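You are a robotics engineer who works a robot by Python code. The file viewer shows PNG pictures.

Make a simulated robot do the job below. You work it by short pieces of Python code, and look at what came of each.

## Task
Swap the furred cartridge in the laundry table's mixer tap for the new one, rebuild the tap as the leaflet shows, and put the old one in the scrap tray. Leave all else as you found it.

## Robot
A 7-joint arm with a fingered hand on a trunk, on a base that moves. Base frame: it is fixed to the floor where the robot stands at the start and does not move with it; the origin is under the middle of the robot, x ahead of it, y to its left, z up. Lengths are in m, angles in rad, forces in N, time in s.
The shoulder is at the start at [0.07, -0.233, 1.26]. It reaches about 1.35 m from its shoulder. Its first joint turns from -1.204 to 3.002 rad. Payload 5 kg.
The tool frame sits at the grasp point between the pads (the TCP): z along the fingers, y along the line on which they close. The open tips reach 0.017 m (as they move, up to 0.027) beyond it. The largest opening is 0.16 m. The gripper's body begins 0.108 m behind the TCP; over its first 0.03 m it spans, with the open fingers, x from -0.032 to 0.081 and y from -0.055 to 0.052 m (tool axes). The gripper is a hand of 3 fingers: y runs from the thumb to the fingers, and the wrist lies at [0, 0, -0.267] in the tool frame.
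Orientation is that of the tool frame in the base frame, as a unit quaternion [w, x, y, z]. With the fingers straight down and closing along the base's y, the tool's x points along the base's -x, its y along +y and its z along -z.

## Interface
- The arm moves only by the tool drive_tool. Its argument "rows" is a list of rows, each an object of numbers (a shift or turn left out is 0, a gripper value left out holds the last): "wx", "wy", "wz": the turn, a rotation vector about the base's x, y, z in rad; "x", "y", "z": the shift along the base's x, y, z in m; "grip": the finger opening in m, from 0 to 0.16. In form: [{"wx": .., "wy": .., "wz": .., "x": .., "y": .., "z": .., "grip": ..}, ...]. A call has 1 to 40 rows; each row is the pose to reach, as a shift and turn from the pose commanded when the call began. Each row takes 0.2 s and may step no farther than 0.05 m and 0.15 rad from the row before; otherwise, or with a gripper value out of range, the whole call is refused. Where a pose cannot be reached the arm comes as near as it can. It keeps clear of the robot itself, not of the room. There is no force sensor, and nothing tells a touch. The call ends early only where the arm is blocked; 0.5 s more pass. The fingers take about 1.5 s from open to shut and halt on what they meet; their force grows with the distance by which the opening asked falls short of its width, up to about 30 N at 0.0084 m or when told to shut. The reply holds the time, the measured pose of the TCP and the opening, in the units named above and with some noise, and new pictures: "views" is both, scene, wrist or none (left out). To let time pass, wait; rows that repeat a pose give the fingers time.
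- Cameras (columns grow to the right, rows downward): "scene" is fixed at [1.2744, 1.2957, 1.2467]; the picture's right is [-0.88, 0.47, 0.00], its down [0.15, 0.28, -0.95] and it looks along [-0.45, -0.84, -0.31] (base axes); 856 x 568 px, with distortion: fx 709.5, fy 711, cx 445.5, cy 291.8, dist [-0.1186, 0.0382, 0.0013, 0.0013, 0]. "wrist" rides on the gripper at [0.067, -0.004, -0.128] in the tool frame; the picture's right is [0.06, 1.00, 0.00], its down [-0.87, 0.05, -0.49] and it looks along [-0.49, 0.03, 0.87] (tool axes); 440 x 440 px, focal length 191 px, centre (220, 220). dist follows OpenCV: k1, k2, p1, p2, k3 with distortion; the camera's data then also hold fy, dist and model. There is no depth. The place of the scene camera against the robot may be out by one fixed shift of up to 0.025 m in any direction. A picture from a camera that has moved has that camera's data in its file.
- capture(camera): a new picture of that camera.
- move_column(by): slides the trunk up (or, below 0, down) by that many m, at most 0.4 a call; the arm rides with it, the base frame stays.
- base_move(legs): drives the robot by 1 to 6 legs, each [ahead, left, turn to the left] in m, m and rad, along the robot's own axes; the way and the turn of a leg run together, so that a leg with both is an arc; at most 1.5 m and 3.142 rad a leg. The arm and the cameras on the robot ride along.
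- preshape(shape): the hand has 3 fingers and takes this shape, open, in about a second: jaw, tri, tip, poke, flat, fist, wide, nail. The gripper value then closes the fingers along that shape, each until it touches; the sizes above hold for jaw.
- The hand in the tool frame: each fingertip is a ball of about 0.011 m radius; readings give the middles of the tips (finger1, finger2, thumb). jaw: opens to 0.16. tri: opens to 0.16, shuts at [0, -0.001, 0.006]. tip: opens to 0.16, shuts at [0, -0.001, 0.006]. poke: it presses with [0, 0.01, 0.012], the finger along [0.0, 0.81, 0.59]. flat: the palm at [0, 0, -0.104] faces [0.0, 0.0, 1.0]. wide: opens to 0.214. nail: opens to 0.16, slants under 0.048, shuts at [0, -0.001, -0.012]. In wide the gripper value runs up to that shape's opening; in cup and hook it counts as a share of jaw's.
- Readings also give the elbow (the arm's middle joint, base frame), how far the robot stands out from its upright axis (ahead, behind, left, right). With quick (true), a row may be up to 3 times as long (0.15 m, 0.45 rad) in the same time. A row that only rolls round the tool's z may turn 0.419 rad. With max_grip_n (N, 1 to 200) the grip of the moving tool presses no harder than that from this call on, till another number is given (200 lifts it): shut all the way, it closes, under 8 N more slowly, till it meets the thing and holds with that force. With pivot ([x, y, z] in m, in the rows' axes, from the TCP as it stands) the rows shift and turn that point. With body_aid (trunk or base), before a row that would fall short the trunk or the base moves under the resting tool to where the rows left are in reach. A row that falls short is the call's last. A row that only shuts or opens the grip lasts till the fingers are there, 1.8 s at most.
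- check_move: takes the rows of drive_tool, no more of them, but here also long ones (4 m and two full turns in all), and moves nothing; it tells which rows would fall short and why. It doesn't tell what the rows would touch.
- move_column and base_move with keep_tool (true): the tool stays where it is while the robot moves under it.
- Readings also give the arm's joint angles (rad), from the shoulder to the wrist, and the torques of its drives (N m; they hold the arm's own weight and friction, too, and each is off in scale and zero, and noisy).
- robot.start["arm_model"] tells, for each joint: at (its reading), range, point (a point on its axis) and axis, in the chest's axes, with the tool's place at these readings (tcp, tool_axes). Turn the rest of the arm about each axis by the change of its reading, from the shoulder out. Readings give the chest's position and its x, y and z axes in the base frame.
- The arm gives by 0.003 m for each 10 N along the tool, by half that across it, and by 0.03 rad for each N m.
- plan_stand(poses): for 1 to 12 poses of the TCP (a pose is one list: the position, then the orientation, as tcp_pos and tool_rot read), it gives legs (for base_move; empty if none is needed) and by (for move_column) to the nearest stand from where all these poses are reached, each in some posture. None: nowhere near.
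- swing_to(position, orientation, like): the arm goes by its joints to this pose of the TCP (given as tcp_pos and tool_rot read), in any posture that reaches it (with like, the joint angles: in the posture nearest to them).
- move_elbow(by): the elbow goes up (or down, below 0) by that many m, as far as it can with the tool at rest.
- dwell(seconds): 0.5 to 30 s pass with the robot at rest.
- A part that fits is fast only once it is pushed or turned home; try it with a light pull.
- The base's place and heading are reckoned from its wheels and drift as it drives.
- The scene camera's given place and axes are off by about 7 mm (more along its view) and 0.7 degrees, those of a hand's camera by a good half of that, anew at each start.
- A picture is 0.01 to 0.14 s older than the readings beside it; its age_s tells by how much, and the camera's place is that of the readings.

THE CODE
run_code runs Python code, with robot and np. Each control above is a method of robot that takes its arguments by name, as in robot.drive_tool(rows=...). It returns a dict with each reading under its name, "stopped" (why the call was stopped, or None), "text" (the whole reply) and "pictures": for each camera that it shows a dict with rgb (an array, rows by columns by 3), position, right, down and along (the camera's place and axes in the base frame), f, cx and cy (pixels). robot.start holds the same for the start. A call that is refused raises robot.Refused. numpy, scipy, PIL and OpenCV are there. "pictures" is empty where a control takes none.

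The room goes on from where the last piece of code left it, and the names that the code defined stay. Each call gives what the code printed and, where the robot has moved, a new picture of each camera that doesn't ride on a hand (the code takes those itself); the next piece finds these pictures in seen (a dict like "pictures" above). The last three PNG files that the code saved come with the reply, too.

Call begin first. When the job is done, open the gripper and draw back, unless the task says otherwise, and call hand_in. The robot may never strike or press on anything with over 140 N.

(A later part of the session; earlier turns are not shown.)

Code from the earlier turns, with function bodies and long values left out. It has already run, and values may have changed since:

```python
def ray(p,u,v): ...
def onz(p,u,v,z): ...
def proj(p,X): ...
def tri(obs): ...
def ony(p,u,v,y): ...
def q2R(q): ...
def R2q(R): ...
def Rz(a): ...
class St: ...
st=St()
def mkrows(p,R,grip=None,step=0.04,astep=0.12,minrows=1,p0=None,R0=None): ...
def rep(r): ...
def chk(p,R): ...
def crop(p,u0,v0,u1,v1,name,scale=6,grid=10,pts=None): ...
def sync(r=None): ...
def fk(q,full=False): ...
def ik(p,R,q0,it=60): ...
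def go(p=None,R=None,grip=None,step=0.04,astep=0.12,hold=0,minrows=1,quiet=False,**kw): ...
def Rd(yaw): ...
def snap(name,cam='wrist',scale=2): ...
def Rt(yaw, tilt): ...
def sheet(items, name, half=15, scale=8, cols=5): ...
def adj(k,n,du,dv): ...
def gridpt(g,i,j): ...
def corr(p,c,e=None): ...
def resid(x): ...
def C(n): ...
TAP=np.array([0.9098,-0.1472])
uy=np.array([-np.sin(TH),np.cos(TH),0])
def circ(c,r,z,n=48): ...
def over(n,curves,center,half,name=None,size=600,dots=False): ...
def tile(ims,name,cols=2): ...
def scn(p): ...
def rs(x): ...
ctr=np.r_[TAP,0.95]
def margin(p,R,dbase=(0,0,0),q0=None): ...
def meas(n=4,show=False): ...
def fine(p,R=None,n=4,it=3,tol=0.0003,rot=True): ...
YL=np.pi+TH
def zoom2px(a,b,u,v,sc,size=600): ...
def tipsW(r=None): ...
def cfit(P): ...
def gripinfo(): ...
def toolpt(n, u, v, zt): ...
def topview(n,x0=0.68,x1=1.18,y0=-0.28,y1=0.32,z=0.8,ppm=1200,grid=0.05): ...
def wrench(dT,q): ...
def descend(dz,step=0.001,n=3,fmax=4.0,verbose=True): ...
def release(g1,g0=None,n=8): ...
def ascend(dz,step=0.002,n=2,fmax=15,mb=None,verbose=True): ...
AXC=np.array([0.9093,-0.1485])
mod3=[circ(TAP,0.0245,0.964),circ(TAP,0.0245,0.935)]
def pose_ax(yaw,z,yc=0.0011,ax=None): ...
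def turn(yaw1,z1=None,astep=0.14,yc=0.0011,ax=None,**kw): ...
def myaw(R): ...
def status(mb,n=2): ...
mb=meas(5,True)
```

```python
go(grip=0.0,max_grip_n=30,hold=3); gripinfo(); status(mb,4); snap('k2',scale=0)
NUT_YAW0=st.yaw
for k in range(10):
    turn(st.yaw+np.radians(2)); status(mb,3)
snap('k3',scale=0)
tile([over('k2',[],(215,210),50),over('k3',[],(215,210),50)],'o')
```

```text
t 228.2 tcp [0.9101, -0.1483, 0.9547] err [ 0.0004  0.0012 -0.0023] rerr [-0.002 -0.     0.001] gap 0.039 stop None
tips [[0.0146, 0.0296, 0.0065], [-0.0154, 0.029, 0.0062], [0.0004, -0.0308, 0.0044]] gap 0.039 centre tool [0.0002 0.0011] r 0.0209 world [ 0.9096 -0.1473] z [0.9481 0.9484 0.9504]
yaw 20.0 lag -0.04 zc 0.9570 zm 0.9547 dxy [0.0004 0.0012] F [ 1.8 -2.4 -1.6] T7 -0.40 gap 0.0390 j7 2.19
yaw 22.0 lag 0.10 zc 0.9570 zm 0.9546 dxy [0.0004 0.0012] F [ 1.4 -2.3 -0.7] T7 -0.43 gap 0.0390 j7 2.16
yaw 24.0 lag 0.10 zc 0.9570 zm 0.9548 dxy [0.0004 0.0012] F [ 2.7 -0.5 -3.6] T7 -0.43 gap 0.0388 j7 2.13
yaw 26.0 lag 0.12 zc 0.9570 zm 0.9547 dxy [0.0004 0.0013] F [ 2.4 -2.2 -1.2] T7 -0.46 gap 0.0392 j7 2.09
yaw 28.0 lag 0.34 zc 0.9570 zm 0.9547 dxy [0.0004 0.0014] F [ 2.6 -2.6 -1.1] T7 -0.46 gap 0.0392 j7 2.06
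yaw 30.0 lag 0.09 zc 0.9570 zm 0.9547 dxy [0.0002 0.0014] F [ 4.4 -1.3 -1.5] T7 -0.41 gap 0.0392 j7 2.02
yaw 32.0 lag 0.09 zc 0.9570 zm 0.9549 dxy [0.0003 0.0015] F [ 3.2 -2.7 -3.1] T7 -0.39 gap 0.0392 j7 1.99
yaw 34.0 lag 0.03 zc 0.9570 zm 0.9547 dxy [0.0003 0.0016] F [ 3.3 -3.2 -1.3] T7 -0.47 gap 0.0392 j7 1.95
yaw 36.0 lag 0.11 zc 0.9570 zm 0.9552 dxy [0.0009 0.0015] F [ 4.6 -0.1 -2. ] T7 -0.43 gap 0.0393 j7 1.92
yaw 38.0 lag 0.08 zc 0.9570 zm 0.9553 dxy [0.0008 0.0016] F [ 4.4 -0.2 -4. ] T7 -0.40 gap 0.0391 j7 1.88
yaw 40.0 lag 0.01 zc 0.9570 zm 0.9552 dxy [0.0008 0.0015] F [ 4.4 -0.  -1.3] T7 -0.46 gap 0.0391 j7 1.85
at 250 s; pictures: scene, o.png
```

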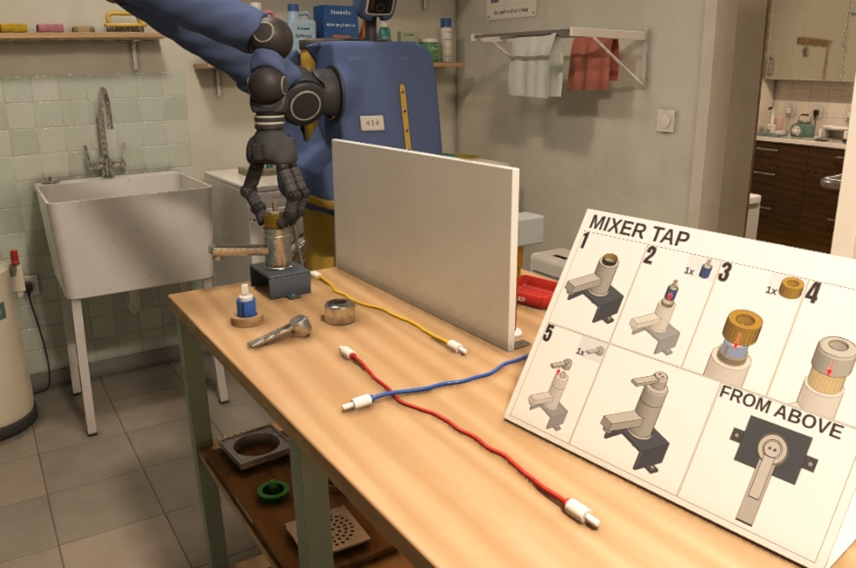

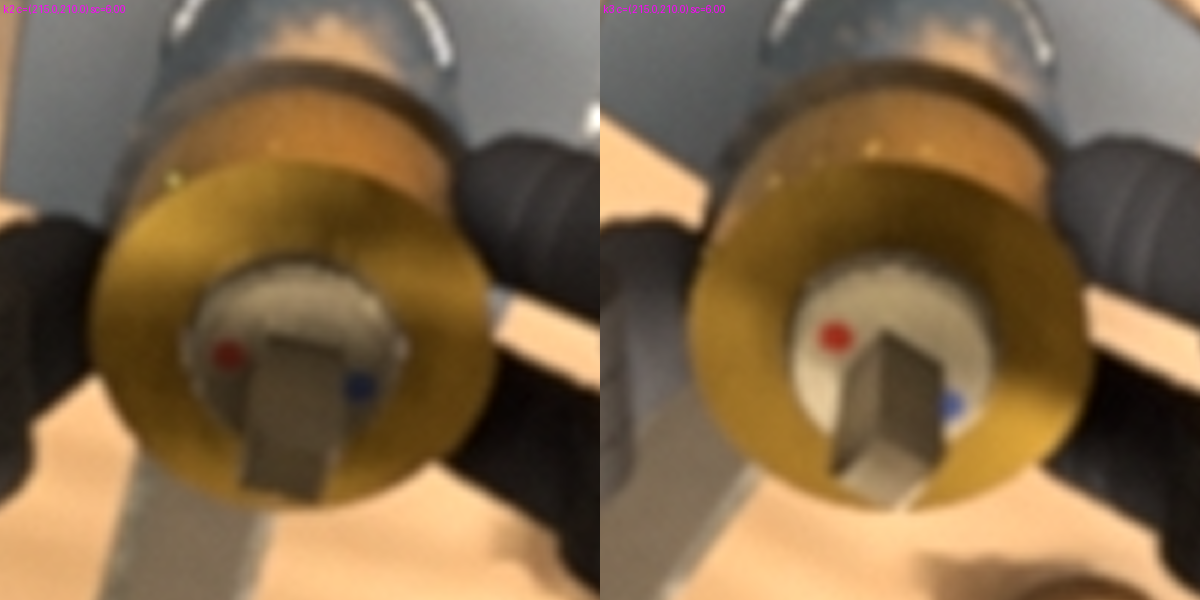

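```python
go(grip=0.0,max_grip_n=18,hold=1,quiet=True)
LOG=[]
def unscrew(to,dy=20,ftarget=-2.5):
    dz=0
    while st.yaw<np.radians(to)-1e-6:
        turn(st.yaw+np.radians(dy),st.p[2]+dz); m=status(mb,3); LOG.append((st.yaw,st.p[2],m.p[2],m.F[2]))
        dz=float(np.clip((m.F[2]-ftarget)*0.0003*0.7,-0.001,0.001))
        if np.linalg.norm(m.F)>20: break
unscrew(300); snap('k4',scale=0); snap('ks4','scene',0)
tile([over('k4',[],(215,210),50),over('ks4',mod3,ctr,30,dots=True)],'o')
```

```text
yaw 60.0 lag -0.26 zc 0.9570 zm 0.9560 dxy [-0.0002  0.0023] F [ 1.5  2.4 -1.5] T7 -0.42 gap 0.0391 j7 1.49
yaw 80.0 lag -0.02 zc 0.9572 zm 0.9561 dxy [-0.0005  0.0024] F [-1.2  3.8 -0.3] T7 -0.43 gap 0.0390 j7 1.15
yaw 100.0 lag -0.30 zc 0.9577 zm 0.9553 dxy [-0.0007  0.002 ] F [-0.8  2.9 -2.8] T7 -0.42 gap 0.0386 j7 0.80
yaw 120.0 lag 0.10 zc 0.9576 zm 0.9554 dxy [-0.0009  0.0021] F [-4.3  1.3 -2.8] T7 -0.44 gap 0.0385 j7 0.46
yaw 140.0 lag -0.48 zc 0.9575 zm 0.9564 dxy [-0.0007  0.0025] F [-7.   1.6 -0.9] T7 -0.41 gap 0.0391 j7 0.11
yaw 160.0 lag 0.04 zc 0.9579 zm 0.9563 dxy [0.0006 0.0009] F [-5.1 -0.2 -0.8] T7 -0.40 gap 0.0391 j7 -0.23
yaw 180.0 lag -0.46 zc 0.9582 zm 0.9565 dxy [-0.0024  0.0011] F [-7.4  0.8 -2.1] T7 -0.40 gap 0.0388 j7 -0.58
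yaw 200.0 lag -0.28 zc 0.9583 zm 0.9566 dxy [-0.0023  0.0007] F [-8.7 -1.8 -1.8] T7 -0.44 gap 0.0387 j7 -0.92
yaw 220.0 lag 0.01 zc 0.9585 zm 0.9558 dxy [-0.002 -0.   ] F [-8.1 -5.9  0.8] T7 -0.41 gap 0.0385 j7 -1.26
yaw 240.0 lag -0.26 zc 0.9592 zm 0.9562 dxy [-0.     -0.0005] F [-6.4 -6.3 -0.8] T7 -0.51 gap 0.0385 j7 -1.61
yaw 260.0 lag -0.34 zc 0.9595 zm 0.9565 dxy [-0.0004 -0.0005] F [-2.8 -4.5 -0.1] T7 -0.42 gap 0.0381 j7 -1.96
yaw 280.0 lag -0.23 zc 0.9600 zm 0.9567 dxy [ 0.0002 -0.0003] F [-3.9 -7.  -1.5] T7 -0.43 gap 0.0381 j7 -2.31
yaw 300.0 lag 0.10 zc 0.9602 zm 0.9568 dxy [ 0.0018 -0.0017] F [-2.5 -3.8 -1. ] T7 -0.39 gap 0.0374 j7 -2.65
at 282 s; pictures: scene, o.png
```

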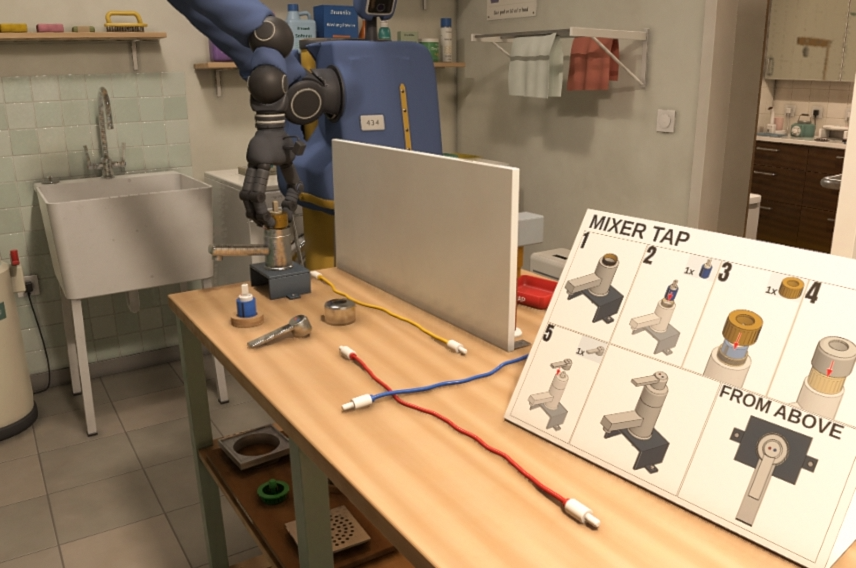

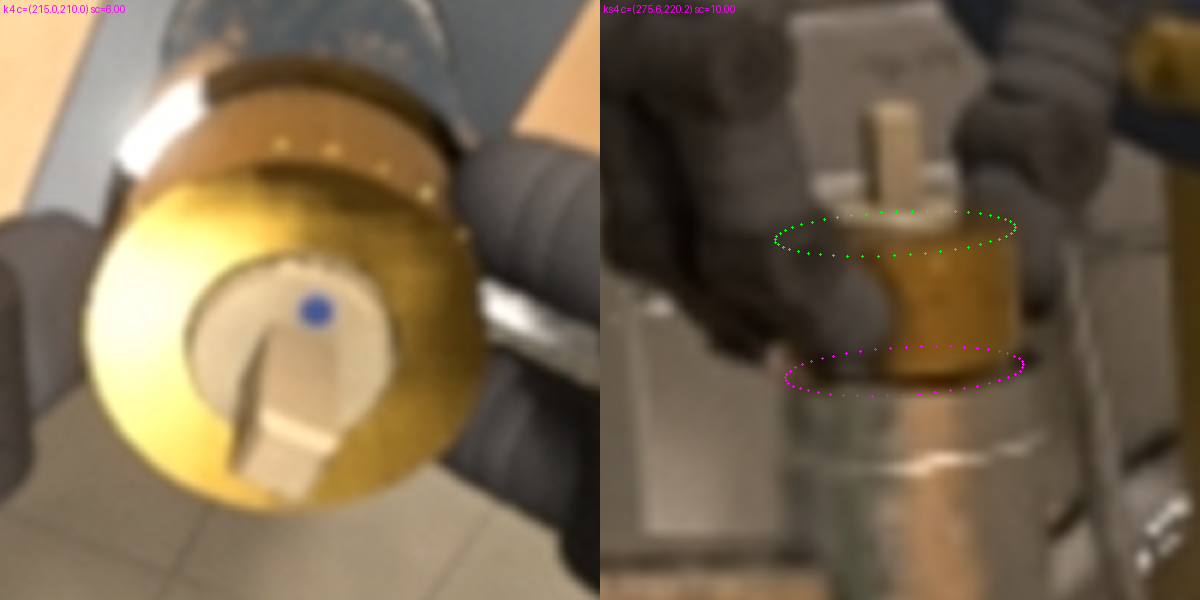

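```python
TOT=280
turn(st.yaw,0.9585); go(grip=0.065,hold=2,quiet=True)
BL=[]
for y in range(300,19,-40):
    turn(np.radians(y),0.9585); m=meas(4); BL.append((st.yaw,*m.T)); print(y,(m.p-st.p).round(4),m.T.round(2))
BL=np.array(BL); Ab=lambda y:np.stack([np.ones_like(y),np.cos(y),np.sin(y)],-1)
BC=np.linalg.lstsq(Ab(BL[:,0]),BL[:,1:],rcond=None)[0]; print(BC.round(2))
class Base:
    @property
    def T(self): return Ab(np.array(st.yaw))@BC
mb=Base()
go(grip=0.0,max_grip_n=15,hold=4,quiet=True); gripinfo(); status(mb,3)
def unscrew(to,dy=20,ftarget=-3,pitch=0.0025):
    global TOT
    dz=0
    while st.yaw<np.radians(to)-1e-6:
        turn(st.yaw+np.radians(dy),st.p[2]+dz+pitch*dy/360); TOT+=dy; print(TOT,end=' '); m=status(mb,3); LOG.append((TOT,st.p[2],m.p[2],m.F[2]))
        dz=float(np.clip((m.F[2]-ftarget)*0.0003*0.6,-0.001,0.001))
        if np.linalg.norm(m.F)>20: break
unscrew(300); snap('k5',scale=0); snap('ks5','scene',0)
tile([over('k5',[],(215,210),50),over('ks5',mod3,ctr,30,dots=True)],'o')
```

```text
300 [0.0002 0.0009 0.    ] [26.38 28.13  9.66 -5.18 -0.03 -0.3  -0.36]
260 [ 0.0001  0.0005 -0.0002] [26.26 29.08 10.24 -4.82  0.02 -0.33 -0.43]
220 [-0.0005  0.0014 -0.0005] [26.54 29.53 10.62 -4.76 -0.07 -0.3  -0.4 ]
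180 [ 0.0001  0.0014 -0.0011] [26.01 29.79 11.02 -4.57  0.02 -0.27 -0.37]
140 [-0.0005  0.0029 -0.0014] [25.95 30.13 11.37 -4.61 -0.04 -0.28 -0.37]
100 [-0.0003 -0.0005 -0.0013] [25.86 30.58 11.88 -4.08 -0.04 -0.25 -0.36]
60 [-0.0012  0.0025 -0.0003] [26.03 30.39 12.29 -3.97 -0.04 -0.26 -0.41]
20 [ 0.0012  0.0019 -0.0001] [26.05 30.63 12.44 -3.88  0.09 -0.26 -0.39]
[[26.15 29.74 11.18 -4.48 -0.01 -0.28 -0.39]
 [ 0.02 -0.05  0.31  0.19  0.03  0.   -0.01]
 [-0.26  0.95  1.08  0.46 -0.01  0.03  0.01]]
tips [[0.0154, 0.0305, 0.0064], [-0.0151, 0.029, 0.0063], [0.0, -0.032, 0.0039]] gap 0.0418 centre tool [0.0016 0.0008] r 0.0218 world [ 0.9078 -0.148 ] z [0.9513 0.9513 0.9536]
yaw 20.0 lag -0.39 zc 0.9585 zm 0.9577 dxy [-0.0001  0.0014] F [ 1.1 -1.8 -1.2] T7 -0.38 gap 0.0416 j7 2.18
300 yaw 40.0 lag 0.01 zc 0.9586 zm 0.9570 dxy [0.0004 0.0007] F [ 2.4 -2.8 -1.3] T7 -0.41 gap 0.0411 j7 1.84
320 yaw 60.0 lag -0.26 zc 0.9591 zm 0.9572 dxy [0.0004 0.0005] F [-0.2  2.8 -1.7] T7 -0.43 gap 0.0410 j7 1.49
340 yaw 80.0 lag -0.02 zc 0.9595 zm 0.9577 dxy [-0.0003  0.0022] F [-2.5 -1.1 -3.5] T7 -0.44 gap 0.0407 j7 1.14
360 yaw 100.0 lag -0.14 zc 0.9595 zm 0.9576 dxy [-0.0008  0.0022] F [ 1.3  1.6 -1.3] T7 -0.39 gap 0.0407 j7 0.80
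380 yaw 120.0 lag -0.15 zc 0.9600 zm 0.9577 dxy [-0.0007  0.002 ] F [-2.7 -0.4 -3.3] T7 -0.40 gap 0.0404 j7 0.45
400 yaw 140.0 lag -0.01 zc 0.9600 zm 0.9578 dxy [-0.0008  0.0019] F [-5.1  0.8 -3.9] T7 -0.43 gap 0.0404 j7 0.10
420 yaw 160.0 lag -0.08 zc 0.9600 zm 0.9578 dxy [-0.001   0.0022] F [-6.9  1.2 -4. ] T7 -0.45 gap 0.0404 j7 -0.24
440 yaw 180.0 lag -0.11 zc 0.9600 zm 0.9584 dxy [-0.0009  0.0015] F [-5.  -1.  -2.7] T7 -0.39 gap 0.0404 j7 -0.59
460 yaw 200.0 lag -0.04 zc 0.9602 zm 0.9580 dxy [-0.0018  0.0005] F [-8.4 -0.5 -3. ] T7 -0.42 gap 0.0404 j7 -0.94
480 yaw 220.0 lag 0.01 zc 0.9603 zm 0.9580 dxy [-0.0018  0.0002] F [-7.6 -3.2 -1.4] T7 -0.42 gap 0.0405 j7 -1.28
500 yaw 240.0 lag 0.15 zc 0.9607 zm 0.9591 dxy [-0.     -0.0013] F [-5.8 -5.  -3.9] T7 -0.48 gap 0.0404 j7 -1.62
520 yaw 260.0 lag -0.02 zc 0.9607 zm 0.9605 dxy [-0.0005  0.0005] F [-4.9 -4.9 -4.5] T7 -0.40 gap 0.0398 j7 -1.97
540 yaw 280.0 lag -0.07 zc 0.9606 zm 0.9589 dxy [-0.0003 -0.0007] F [-4.7 -4.3 -1. ] T7 -0.39 gap 0.0398 j7 -2.31
560 yaw 300.0 lag 0.00 zc 0.9611 zm 0.9591 dxy [-0.     -0.0007] F [-2.7 -5.  -2.1] T7 -0.47 gap 0.0398 j7 -2.65
at 348 s; pictures: scene, o.png
```

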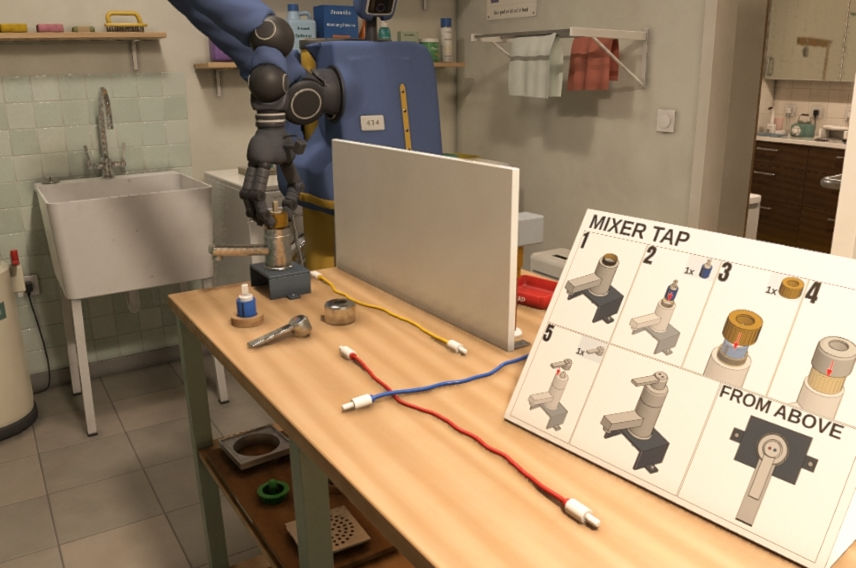

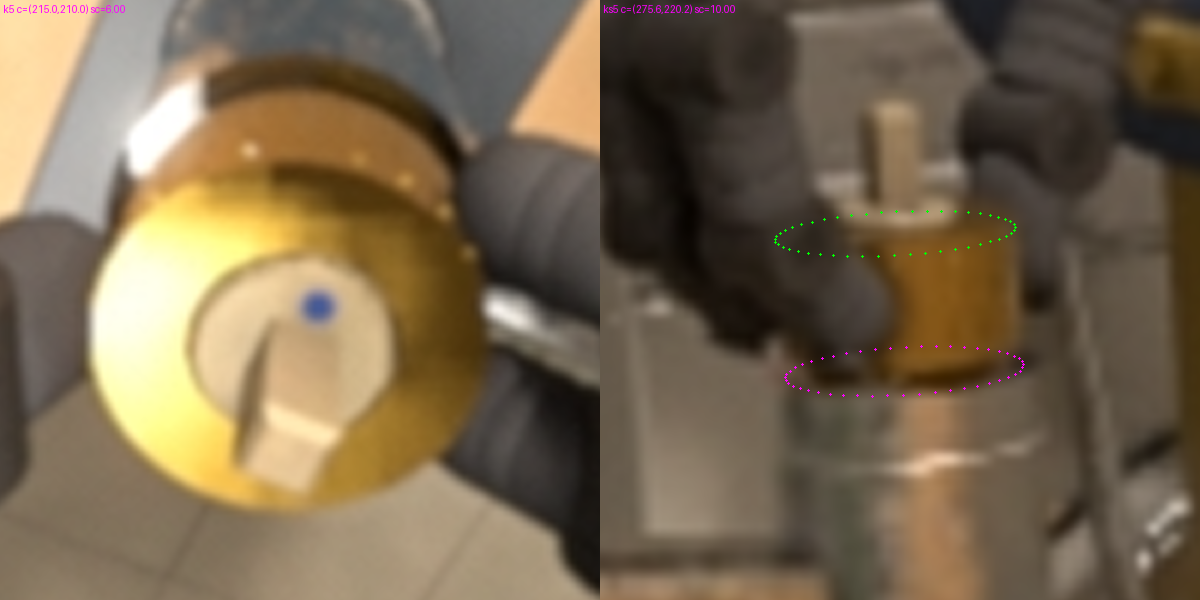

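```python
turn(st.yaw,0.960); go(grip=0.065,hold=2,quiet=True)
AXC=AXC+[-0.001,-0.0002]
turn(np.radians(20),0.9595)
go(grip=0.0,max_grip_n=15,hold=4,quiet=True); gripinfo(); status(mb,3)
unscrew(300,pitch=0.002); snap('k6',scale=0); snap('ks6','scene',0)
tile([over('k6',[],(215,210),50),over('ks6',mod3,ctr,30,dots=True)],'o')
```

```text
tips [[0.0148, 0.0284, 0.0062], [-0.015, 0.0293, 0.0057], [0.0006, -0.0325, 0.0052]] gap 0.0401 centre tool [-0.001 -0.   ] r 0.0215 world [ 0.9094 -0.1474] z [0.952  0.9525 0.953 ]
yaw 20.0 lag -0.15 zc 0.9595 zm 0.9581 dxy [-0.0002  0.002 ] F [ 1.1 -2.5 -1.5] T7 -0.42 gap 0.0401 j7 2.19
580 yaw 40.0 lag 0.23 zc 0.9596 zm 0.9581 dxy [-0.0003  0.0019] F [ 2.3 -3.5  0.6] T7 -0.41 gap 0.0404 j7 1.85
600 yaw 60.0 lag 0.16 zc 0.9604 zm 0.9583 dxy [-0.0003  0.0018] F [ 1.3 -3.4 -0.6] T7 -0.40 gap 0.0404 j7 1.50
620 yaw 80.0 lag -0.18 zc 0.9609 zm 0.9592 dxy [-0.0007  0.0011] F [ 1.9 -3.3 -4. ] T7 -0.46 gap 0.0401 j7 1.15
640 yaw 100.0 lag 0.02 zc 0.9608 zm 0.9592 dxy [-0.0005  0.001 ] F [ 1.6 -2.6 -2.5] T7 -0.36 gap 0.0404 j7 0.80
660 yaw 120.0 lag 0.00 zc 0.9610 zm 0.9598 dxy [0.0007 0.0013] F [ 1.2 -4.5 -2.9] T7 -0.44 gap 0.0404 j7 0.45
680 yaw 140.0 lag -0.01 zc 0.9612 zm 0.9600 dxy [0.0008 0.0012] F [ 1.3 -2.3 -3.2] T7 -0.42 gap 0.0404 j7 0.10
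700 yaw 160.0 lag -0.08 zc 0.9612 zm 0.9581 dxy [0.0008 0.0006] F [ 2.2 -3.4 -3.5] T7 -0.40 gap 0.0404 j7 -0.24
720 yaw 180.0 lag 0.00 zc 0.9613 zm 0.9582 dxy [0.0009 0.0009] F [ 1.3 -2.9 -3.9] T7 -0.39 gap 0.0404 j7 -0.59
740 yaw 200.0 lag 0.08 zc 0.9612 zm 0.9597 dxy [0.0005 0.0025] F [ 2.9 -1.7 -4.3] T7 -0.41 gap 0.0404 j7 -0.93
760 yaw 220.0 lag 0.01 zc 0.9611 zm 0.9599 dxy [0.0004 0.0026] F [ 1.5 -4.1 -1.4] T7 -0.45 gap 0.0390 j7 -1.27
780 yaw 240.0 lag 0.16 zc 0.9615 zm 0.9595 dxy [-0.      0.0008] F [ 1.7 -3.2 -1.5] T7 -0.35 gap 0.0392 j7 -1.62
800 yaw 260.0 lag -0.02 zc 0.9619 zm 0.9600 dxy [0.0013 0.    ] F [-0.2  3.1 -4.3] T7 -0.42 gap 0.0380 j7 -1.97
820 yaw 280.0 lag 0.18 zc 0.9618 zm 0.9601 dxy [ 0.0012 -0.0001] F [-0.9  3.5 -3.5] T7 -0.37 gap 0.0380 j7 -2.31
840 yaw 300.0 lag -0.41 zc 0.9618 zm 0.9612 dxy [-0.0004  0.0018] F [-0.7  3.3 -2.9] T7 -0.38 gap 0.0380 j7 -2.66
at 397 s; pictures: scene, o.png
```

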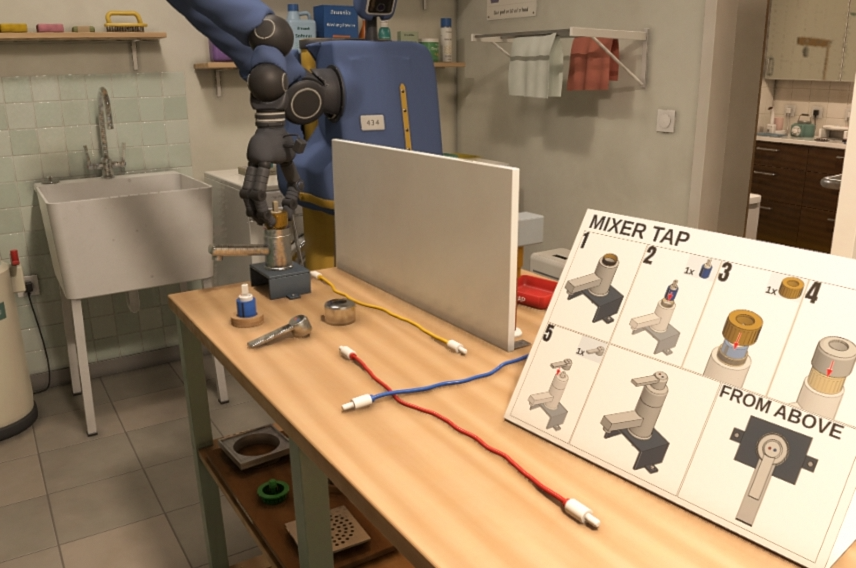

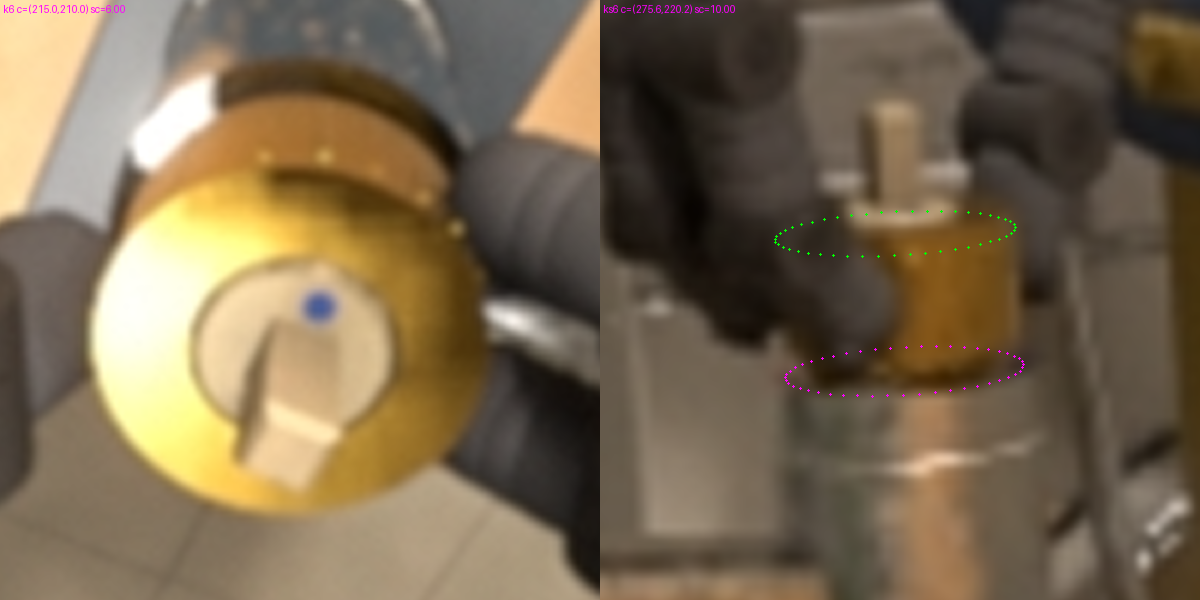

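```python
z0=st.p[2]
for k in range(4):
    turn(st.yaw,st.p[2]+0.001); m=status(mb,3)
    if m.F[2]<-9: break
snap('k7',scale=0); snap('ks7','scene',0)
tile([over('k7',[],(215,210),50),over('ks7',mod3,ctr,30,dots=True)],'o')
```

```text
yaw 300.0 lag -0.20 zc 0.9628 zm 0.9613 dxy [-0.0004  0.0021] F [ 0.7 -1.  -5.4] T7 -0.41 gap 0.0381 j7 -2.66
yaw 300.0 lag -0.25 zc 0.9638 zm 0.9616 dxy [-0.0006  0.002 ] F [ 2.3  0.1 -8.9] T7 -0.37 gap 0.0384 j7 -2.66
yaw 300.0 lag -0.25 zc 0.9648 zm 0.9617 dxy [-0.0003  0.0021] F [-1.6 -0.6 -8.6] T7 -0.43 gap 0.0383 j7 -2.66
yaw 300.0 lag -0.10 zc 0.9658 zm 0.9619 dxy [0.0009 0.0013] F [  1.8   0.4 -12.6] T7 -0.38 gap 0.0383 j7 -2.66
at 404 s; pictures: scene, o.png
```

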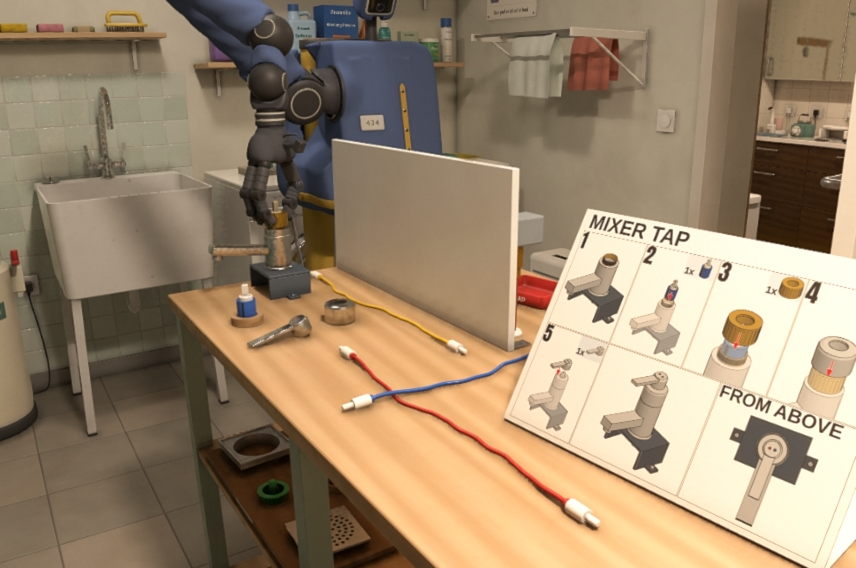

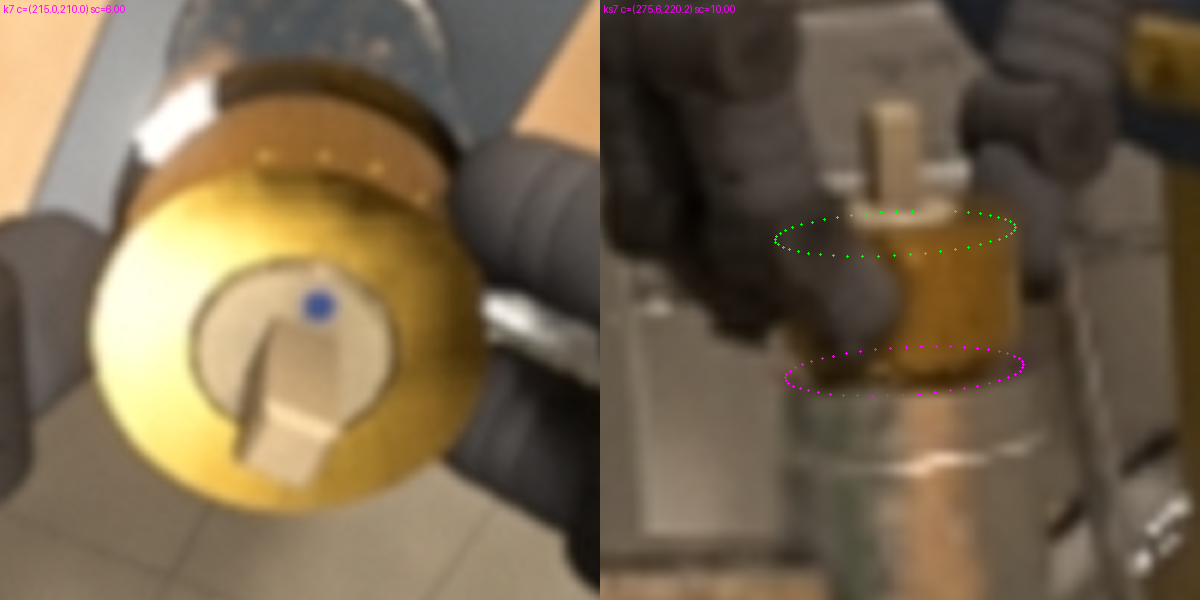

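```python
turn(st.yaw,0.9615); go(grip=0.065,hold=2,quiet=True)
turn(np.radians(20),0.961)
go(grip=0.0,max_grip_n=15,hold=4,quiet=True); gripinfo(); status(mb,3); snap('k8a',scale=0)
unscrew(300,pitch=0.0015,ftarget=-4); snap('k8',scale=0); snap('ks8','scene',0)
tile([over('k8',[],(215,210),50),over('ks8',mod3,ctr,30,dots=True)],'o')
```

```text
tips [[0.0146, 0.0304, 0.0055], [-0.0157, 0.0295, 0.0063], [-0.0001, -0.0315, 0.0042]] gap 0.0421 centre tool [0.0003 0.0011] r 0.0216 world [ 0.9095 -0.1489] z [0.9549 0.9541 0.9562]
yaw 20.0 lag -0.15 zc 0.9610 zm 0.9604 dxy [ 0.0015 -0.0001] F [ 0.8 -0.9 -1.8] T7 -0.38 gap 0.0421 j7 2.19
860 yaw 40.0 lag -0.13 zc 0.9611 zm 0.9603 dxy [ 0.0012 -0.0001] F [ 0.5  2.4 -1.5] T7 -0.39 gap 0.0419 j7 1.84
880 yaw 60.0 lag -0.00 zc 0.9616 zm 0.9606 dxy [0.0006 0.001 ] F [ 1.2 -2.2 -4. ] T7 -0.35 gap 0.0414 j7 1.49
900 yaw 80.0 lag -0.02 zc 0.9617 zm 0.9607 dxy [0.0006 0.001 ] F [ 1.1 -2.5 -4. ] T7 -0.39 gap 0.0417 j7 1.14
920 yaw 100.0 lag -0.14 zc 0.9618 zm 0.9605 dxy [-0.0004  0.0005] F [ 3.5  0.5 -4.1] T7 -0.42 gap 0.0417 j7 0.80
940 yaw 120.0 lag -0.41 zc 0.9618 zm 0.9607 dxy [-0.0005  0.0005] F [ 3.9 -0.8 -3.2] T7 -0.43 gap 0.0416 j7 0.45
960 yaw 140.0 lag -0.23 zc 0.9621 zm 0.9610 dxy [-0.0009  0.0005] F [ 2.3 -1.8 -2.6] T7 -0.45 gap 0.0416 j7 0.10
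980 yaw 160.0 lag 0.04 zc 0.9624 zm 0.9614 dxy [-0.001   0.0008] F [ 4.3 -0.8 -2.8] T7 -0.43 gap 0.0403 j7 -0.24
1000 yaw 180.0 lag -0.11 zc 0.9627 zm 0.9615 dxy [-0.0008  0.0006] F [-0.4  2.5 -1.5] T7 -0.37 gap 0.0400 j7 -0.59
1020 yaw 200.0 lag -0.15 zc 0.9632 zm 0.9620 dxy [0.0003 0.0019] F [-2.3 -0.2 -5.4] T7 -0.39 gap 0.0404 j7 -0.94
1040 yaw 220.0 lag -0.13 zc 0.9630 zm 0.9620 dxy [0.0002 0.0019] F [-2.  -0.7 -4. ] T7 -0.35 gap 0.0402 j7 -1.28
1060 yaw 240.0 lag -0.26 zc 0.9631 zm 0.9619 dxy [-0.0002  0.0012] F [-2.1 -0.7 -1.8] T7 -0.40 gap 0.0404 j7 -1.63
1080 yaw 260.0 lag 0.30 zc 0.9636 zm 0.9625 dxy [-0.0001  0.0012] F [-0.8  2.1 -4.6] T7 -0.37 gap 0.0404 j7 -1.96
1100 yaw 280.0 lag -0.14 zc 0.9636 zm 0.9637 dxy [0.0012 0.0019] F [-1.6 -0.9 -0.5] T7 -0.35 gap 0.0404 j7 -2.31
1120 yaw 300.0 lag 0.16 zc 0.9643 zm 0.9640 dxy [0.0007 0.0023] F [ 0.1 -2.1  0.3] T7 -0.33 gap 0.0404 j7 -2.65
at 453 s; pictures: scene, o.png
```

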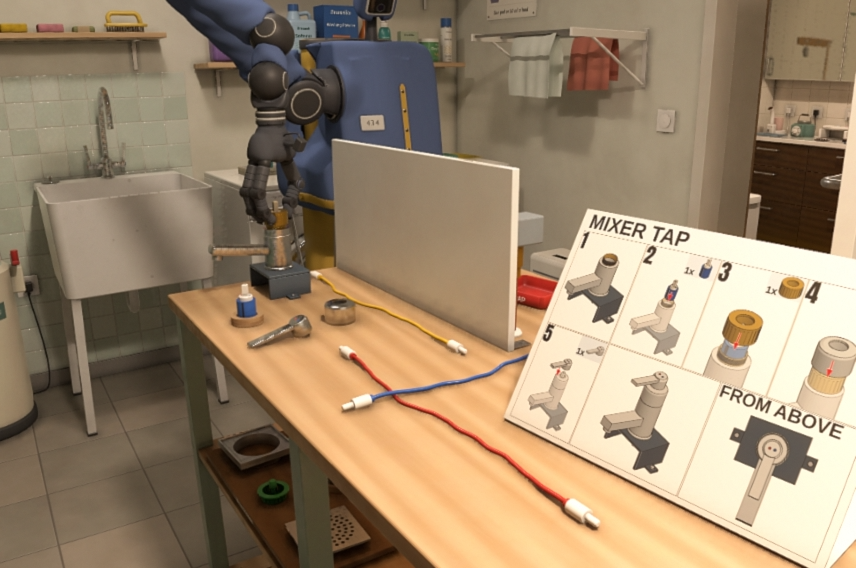

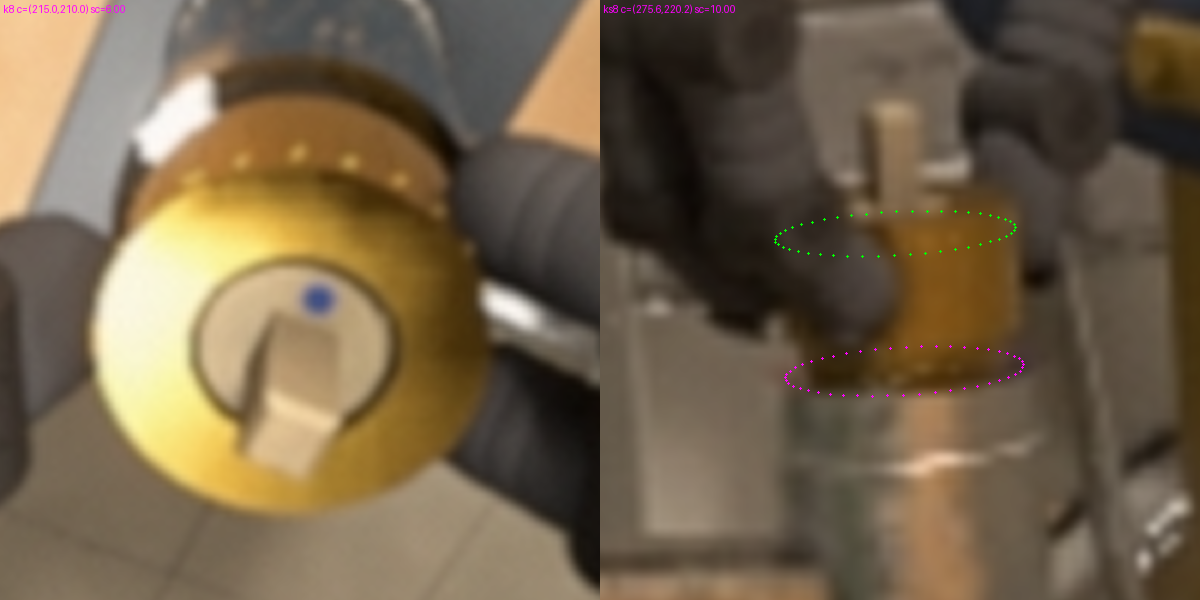

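```python
NUT_FREE=(st.p.copy(),st.yaw)
ok=True
for k in range(8):
    turn(st.yaw,st.p[2]+(0.001 if k<3 else 0.003)); m=status(mb,2)
    if np.linalg.norm(m.F)>9: ok=False;break
snap('k9',scale=0); snap('ks9','scene',0)
tile([over('k9',[],(215,210),50),over('ks9',mod3,ctr,30,dots=True)],'o')
```

```text
yaw 300.0 lag 0.16 zc 0.9653 zm 0.9643 dxy [-0.0004  0.0007] F [-0.5 -0.4  0.1] T7 -0.42 gap 0.0404 j7 -2.65
yaw 300.0 lag 0.16 zc 0.9663 zm 0.9661 dxy [-0.0001  0.0018] F [-0.5 -0.3  0.7] T7 -0.43 gap 0.0404 j7 -2.65
yaw 300.0 lag 0.16 zc 0.9673 zm 0.9670 dxy [0.0005 0.0011] F [-0.4 -0.3 -0.2] T7 -0.39 gap 0.0398 j7 -2.65
yaw 300.0 lag 0.16 zc 0.9703 zm 0.9695 dxy [0.0008 0.0013] F [-0.3 -0.4  0.6] T7 -0.45 gap 0.0398 j7 -2.66
yaw 300.0 lag 0.16 zc 0.9733 zm 0.9736 dxy [-0.0007  0.001 ] F [-0.8 -0.8  1.3] T7 -0.38 gap 0.0401 j7 -2.66
yaw 300.0 lag 0.16 zc 0.9763 zm 0.9762 dxy [0.0002 0.0014] F [-0.6 -0.4  0.3] T7 -0.40 gap 0.0404 j7 -2.66
yaw 300.0 lag 0.16 zc 0.9793 zm 0.9791 dxy [0.0008 0.002 ] F [-0.5 -0.9  1.1] T7 -0.39 gap 0.0404 j7 -2.66
yaw 300.0 lag 0.16 zc 0.9823 zm 0.9808 dxy [-0.0001  0.001 ] F [-0.4 -0.4  0.5] T7 -0.42 gap 0.0404 j7 -2.66
at 466 s; pictures: scene, o.png
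```

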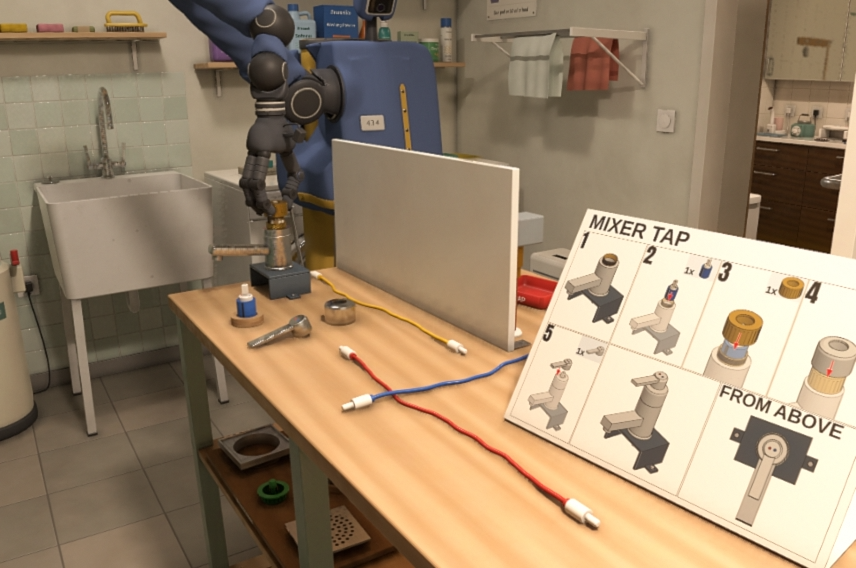

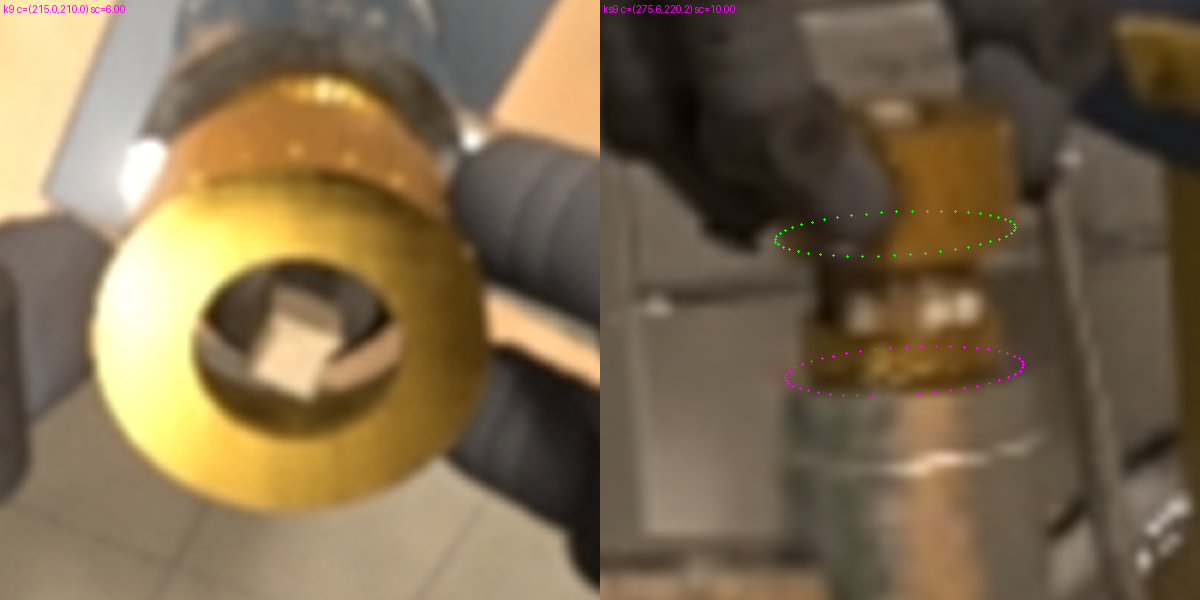

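```python
go(st.p+[0,0,0.018],step=0.004); snap('k10',scale=0); go(st.p+[0,0,0.05],step=0.01)
turn(YL); snap('k11',scale=0); snap('ks11','scene',0)
go([0.92,0.015,1.05]); go([0.92,0.015,0.86]); go([0.92,0.015,0.83],step=0.01,hold=1)
print(descend(0.014,fmax=2.5)); NUT_PARK=(st.p.copy(),st.R); snap('l1',scale=0); snap('ls1','scene',0)
tile([over('ks11',mod3,ctr,30,dots=True),over('ls1',[circ((0.92,0.015),0.0235,0.802)],np.array([0.92,0.015,0.82]),40,dots=True)],'o')
```

```text
t 467.0 tcp [0.908, -0.1475, 1.0] err [ 0.0007  0.0018 -0.0003] rerr [-0.003 -0.001 -0.003] gap 0.0404 stop None
t 468.7 tcp [0.9078, -0.1477, 1.0489] err [ 0.0005  0.0015 -0.0014] rerr [-0.003 -0.001 -0.003] gap 0.0404 stop None
t 473.7 tcp [0.9207, 0.0157, 1.0479] err [ 0.0007  0.0007 -0.0021] rerr [-0.006  0.004 -0.   ] gap 0.0404 stop None
t 475.1 tcp [0.9195, 0.0145, 0.8597] err [-0.0005 -0.0005 -0.0003] rerr [-0.002 -0.    -0.   ] gap 0.0404 stop None
t 476.5 tcp [0.9196, 0.0166, 0.8286] err [-0.0004  0.0016 -0.0014] rerr [-0.     0.002 -0.   ] gap 0.0404 stop None
zc 0.8280 zm 0.8279 dxy [0.0003 0.0013] F [-0.3 -0.1 -0.1] T7 0.05 gap 0.0404
zc 0.8270 zm 0.8257 dxy [-0.0002  0.0022] F [0.  0.2 0.1] T7 0.03 gap 0.0404
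zc 0.8260 zm 0.8251 dxy [0.0004 0.0011] F [-0.1  0.2 -0.4] T7 0.01 gap 0.0404
zc 0.8250 zm 0.8248 dxy [0.0007 0.0014] F [-0.2  0.  -0. ] T7 0.03 gap 0.0404
zc 0.8240 zm 0.8232 dxy [0.0012 0.0018] F [-0.5 -0.1 -0.2] T7 0.01 gap 0.0404
zc 0.8230 zm 0.8222 dxy [0.0007 0.0025] F [-0.2 -0.3  0.4] T7 0.03 gap 0.0404
zc 0.8220 zm 0.8208 dxy [-0.0015  0.0016] F [-0.3 -0.1 -0.1] T7 -0.01 gap 0.0404
zc 0.8210 zm 0.8203 dxy [-0.0014  0.0019] F [-0.4  0.1  0.4] T7 -0.01 gap 0.0404
zc 0.8200 zm 0.8211 dxy [0.001  0.0005] F [-0.1  1.4  2.6] T7 0.01 gap 0.0405
True
at 498 s; pictures: scene, o.png
```

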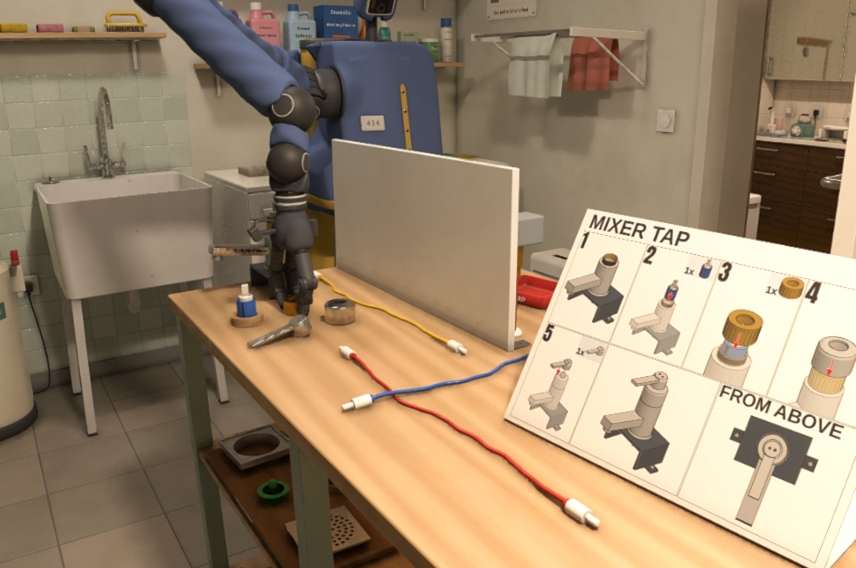

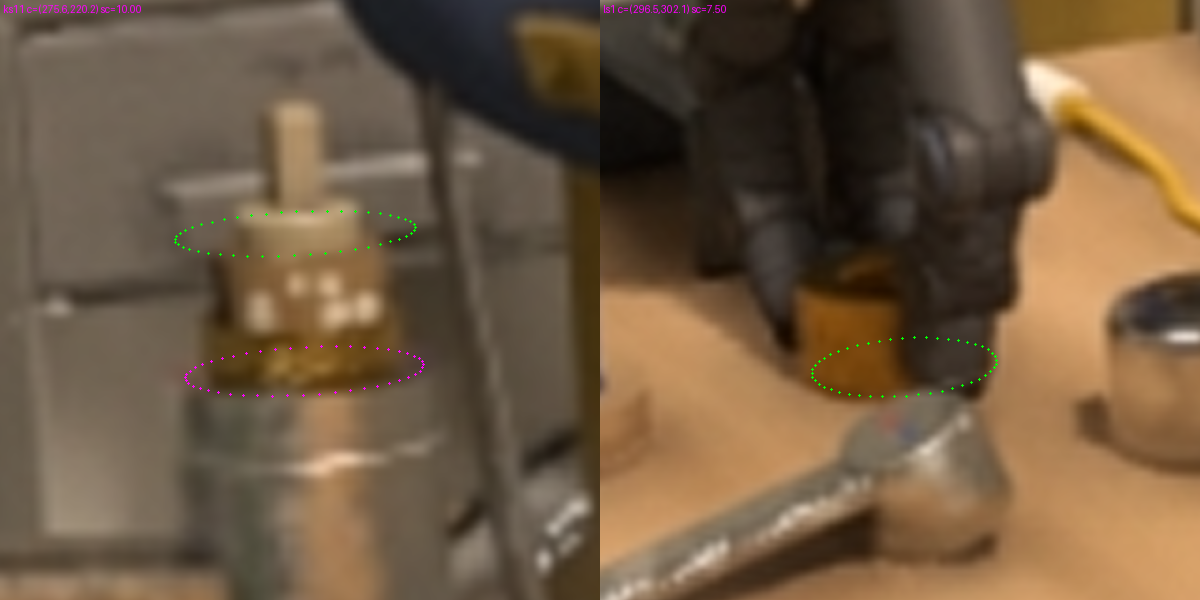

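```python
go(st.p+[0,0,0.0008],max_grip_n=5,hold=1,quiet=True)
release(0.068); snap('l2',scale=0)
go(st.p+[0,0,0.05],step=0.015); snap('l3',scale=0); go([0.92,0.015,1.05])
go(*pose_ax(YL,1.05)); go(*pose_ax(YL,1.02),hold=1); snap('m1',scale=0)
go([0.975,-0.14,1.02],Rt(YL,0.45),hold=1); snap('m2',scale=0)
go([0.92,-0.08,1.04],Rt(YL+np.pi/2,0.0)); go([0.905,-0.085,1.02],Rt(YL+np.pi/2,0.3),hold=1); snap('m3',scale=0)
mod4=[circ(TAP,0.0175,0.958),circ(TAP,0.0125,0.967),circ(TAP,0.0205,0.945),circ(TAP,0.0205,0.935)]
tile([over(n,mod4,np.r_[TAP,0.955],40,dots=True) for n in ['m1','m2','m3']]+[over('l3',[],np.array([0.92,0.015,0.82]),40)],'o')
```

```text
released 0.0676 None
t 502.7 tcp [0.9209, 0.0164, 0.8704] err [ 0.0009  0.0014 -0.0004] rerr [ 0.002  0.    -0.002] gap 0.0677 stop None
t 504.1 tcp [0.9216, 0.0158, 1.0481] err [ 0.0016  0.0008 -0.0019] rerr [ 0.002  0.002 -0.002] gap 0.0683 stop None
t 505.6 tcp [0.9089, -0.1469, 1.0482] err [ 0.0007  0.0007 -0.0018] rerr [ 0.006  0.    -0.   ] gap 0.0684 stop None
t 506.3 tcp [0.9089, -0.1474, 1.0193] err [ 0.0007  0.0002 -0.0007] rerr [-0.     0.002 -0.002] gap 0.0684 stop None
t 507.8 tcp [0.9753, -0.1374, 1.0177] err [ 0.0003  0.0026 -0.0023] rerr [ 0.     0.005 -0.004] gap 0.0684 stop None
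t 510.9 tcp [0.9211, -0.0778, 1.0396] err [ 0.0011  0.0022 -0.0004] rerr [-0.003 -0.     0.007] gap 0.0684 stop None
t 512.1 tcp [0.9069, -0.0836, 1.0192] err [ 0.0019  0.0014 -0.0008] rerr [-0.002 -0.002  0.005] gap 0.0684 stop None
at 512 s; pictures: scene, o.png
```

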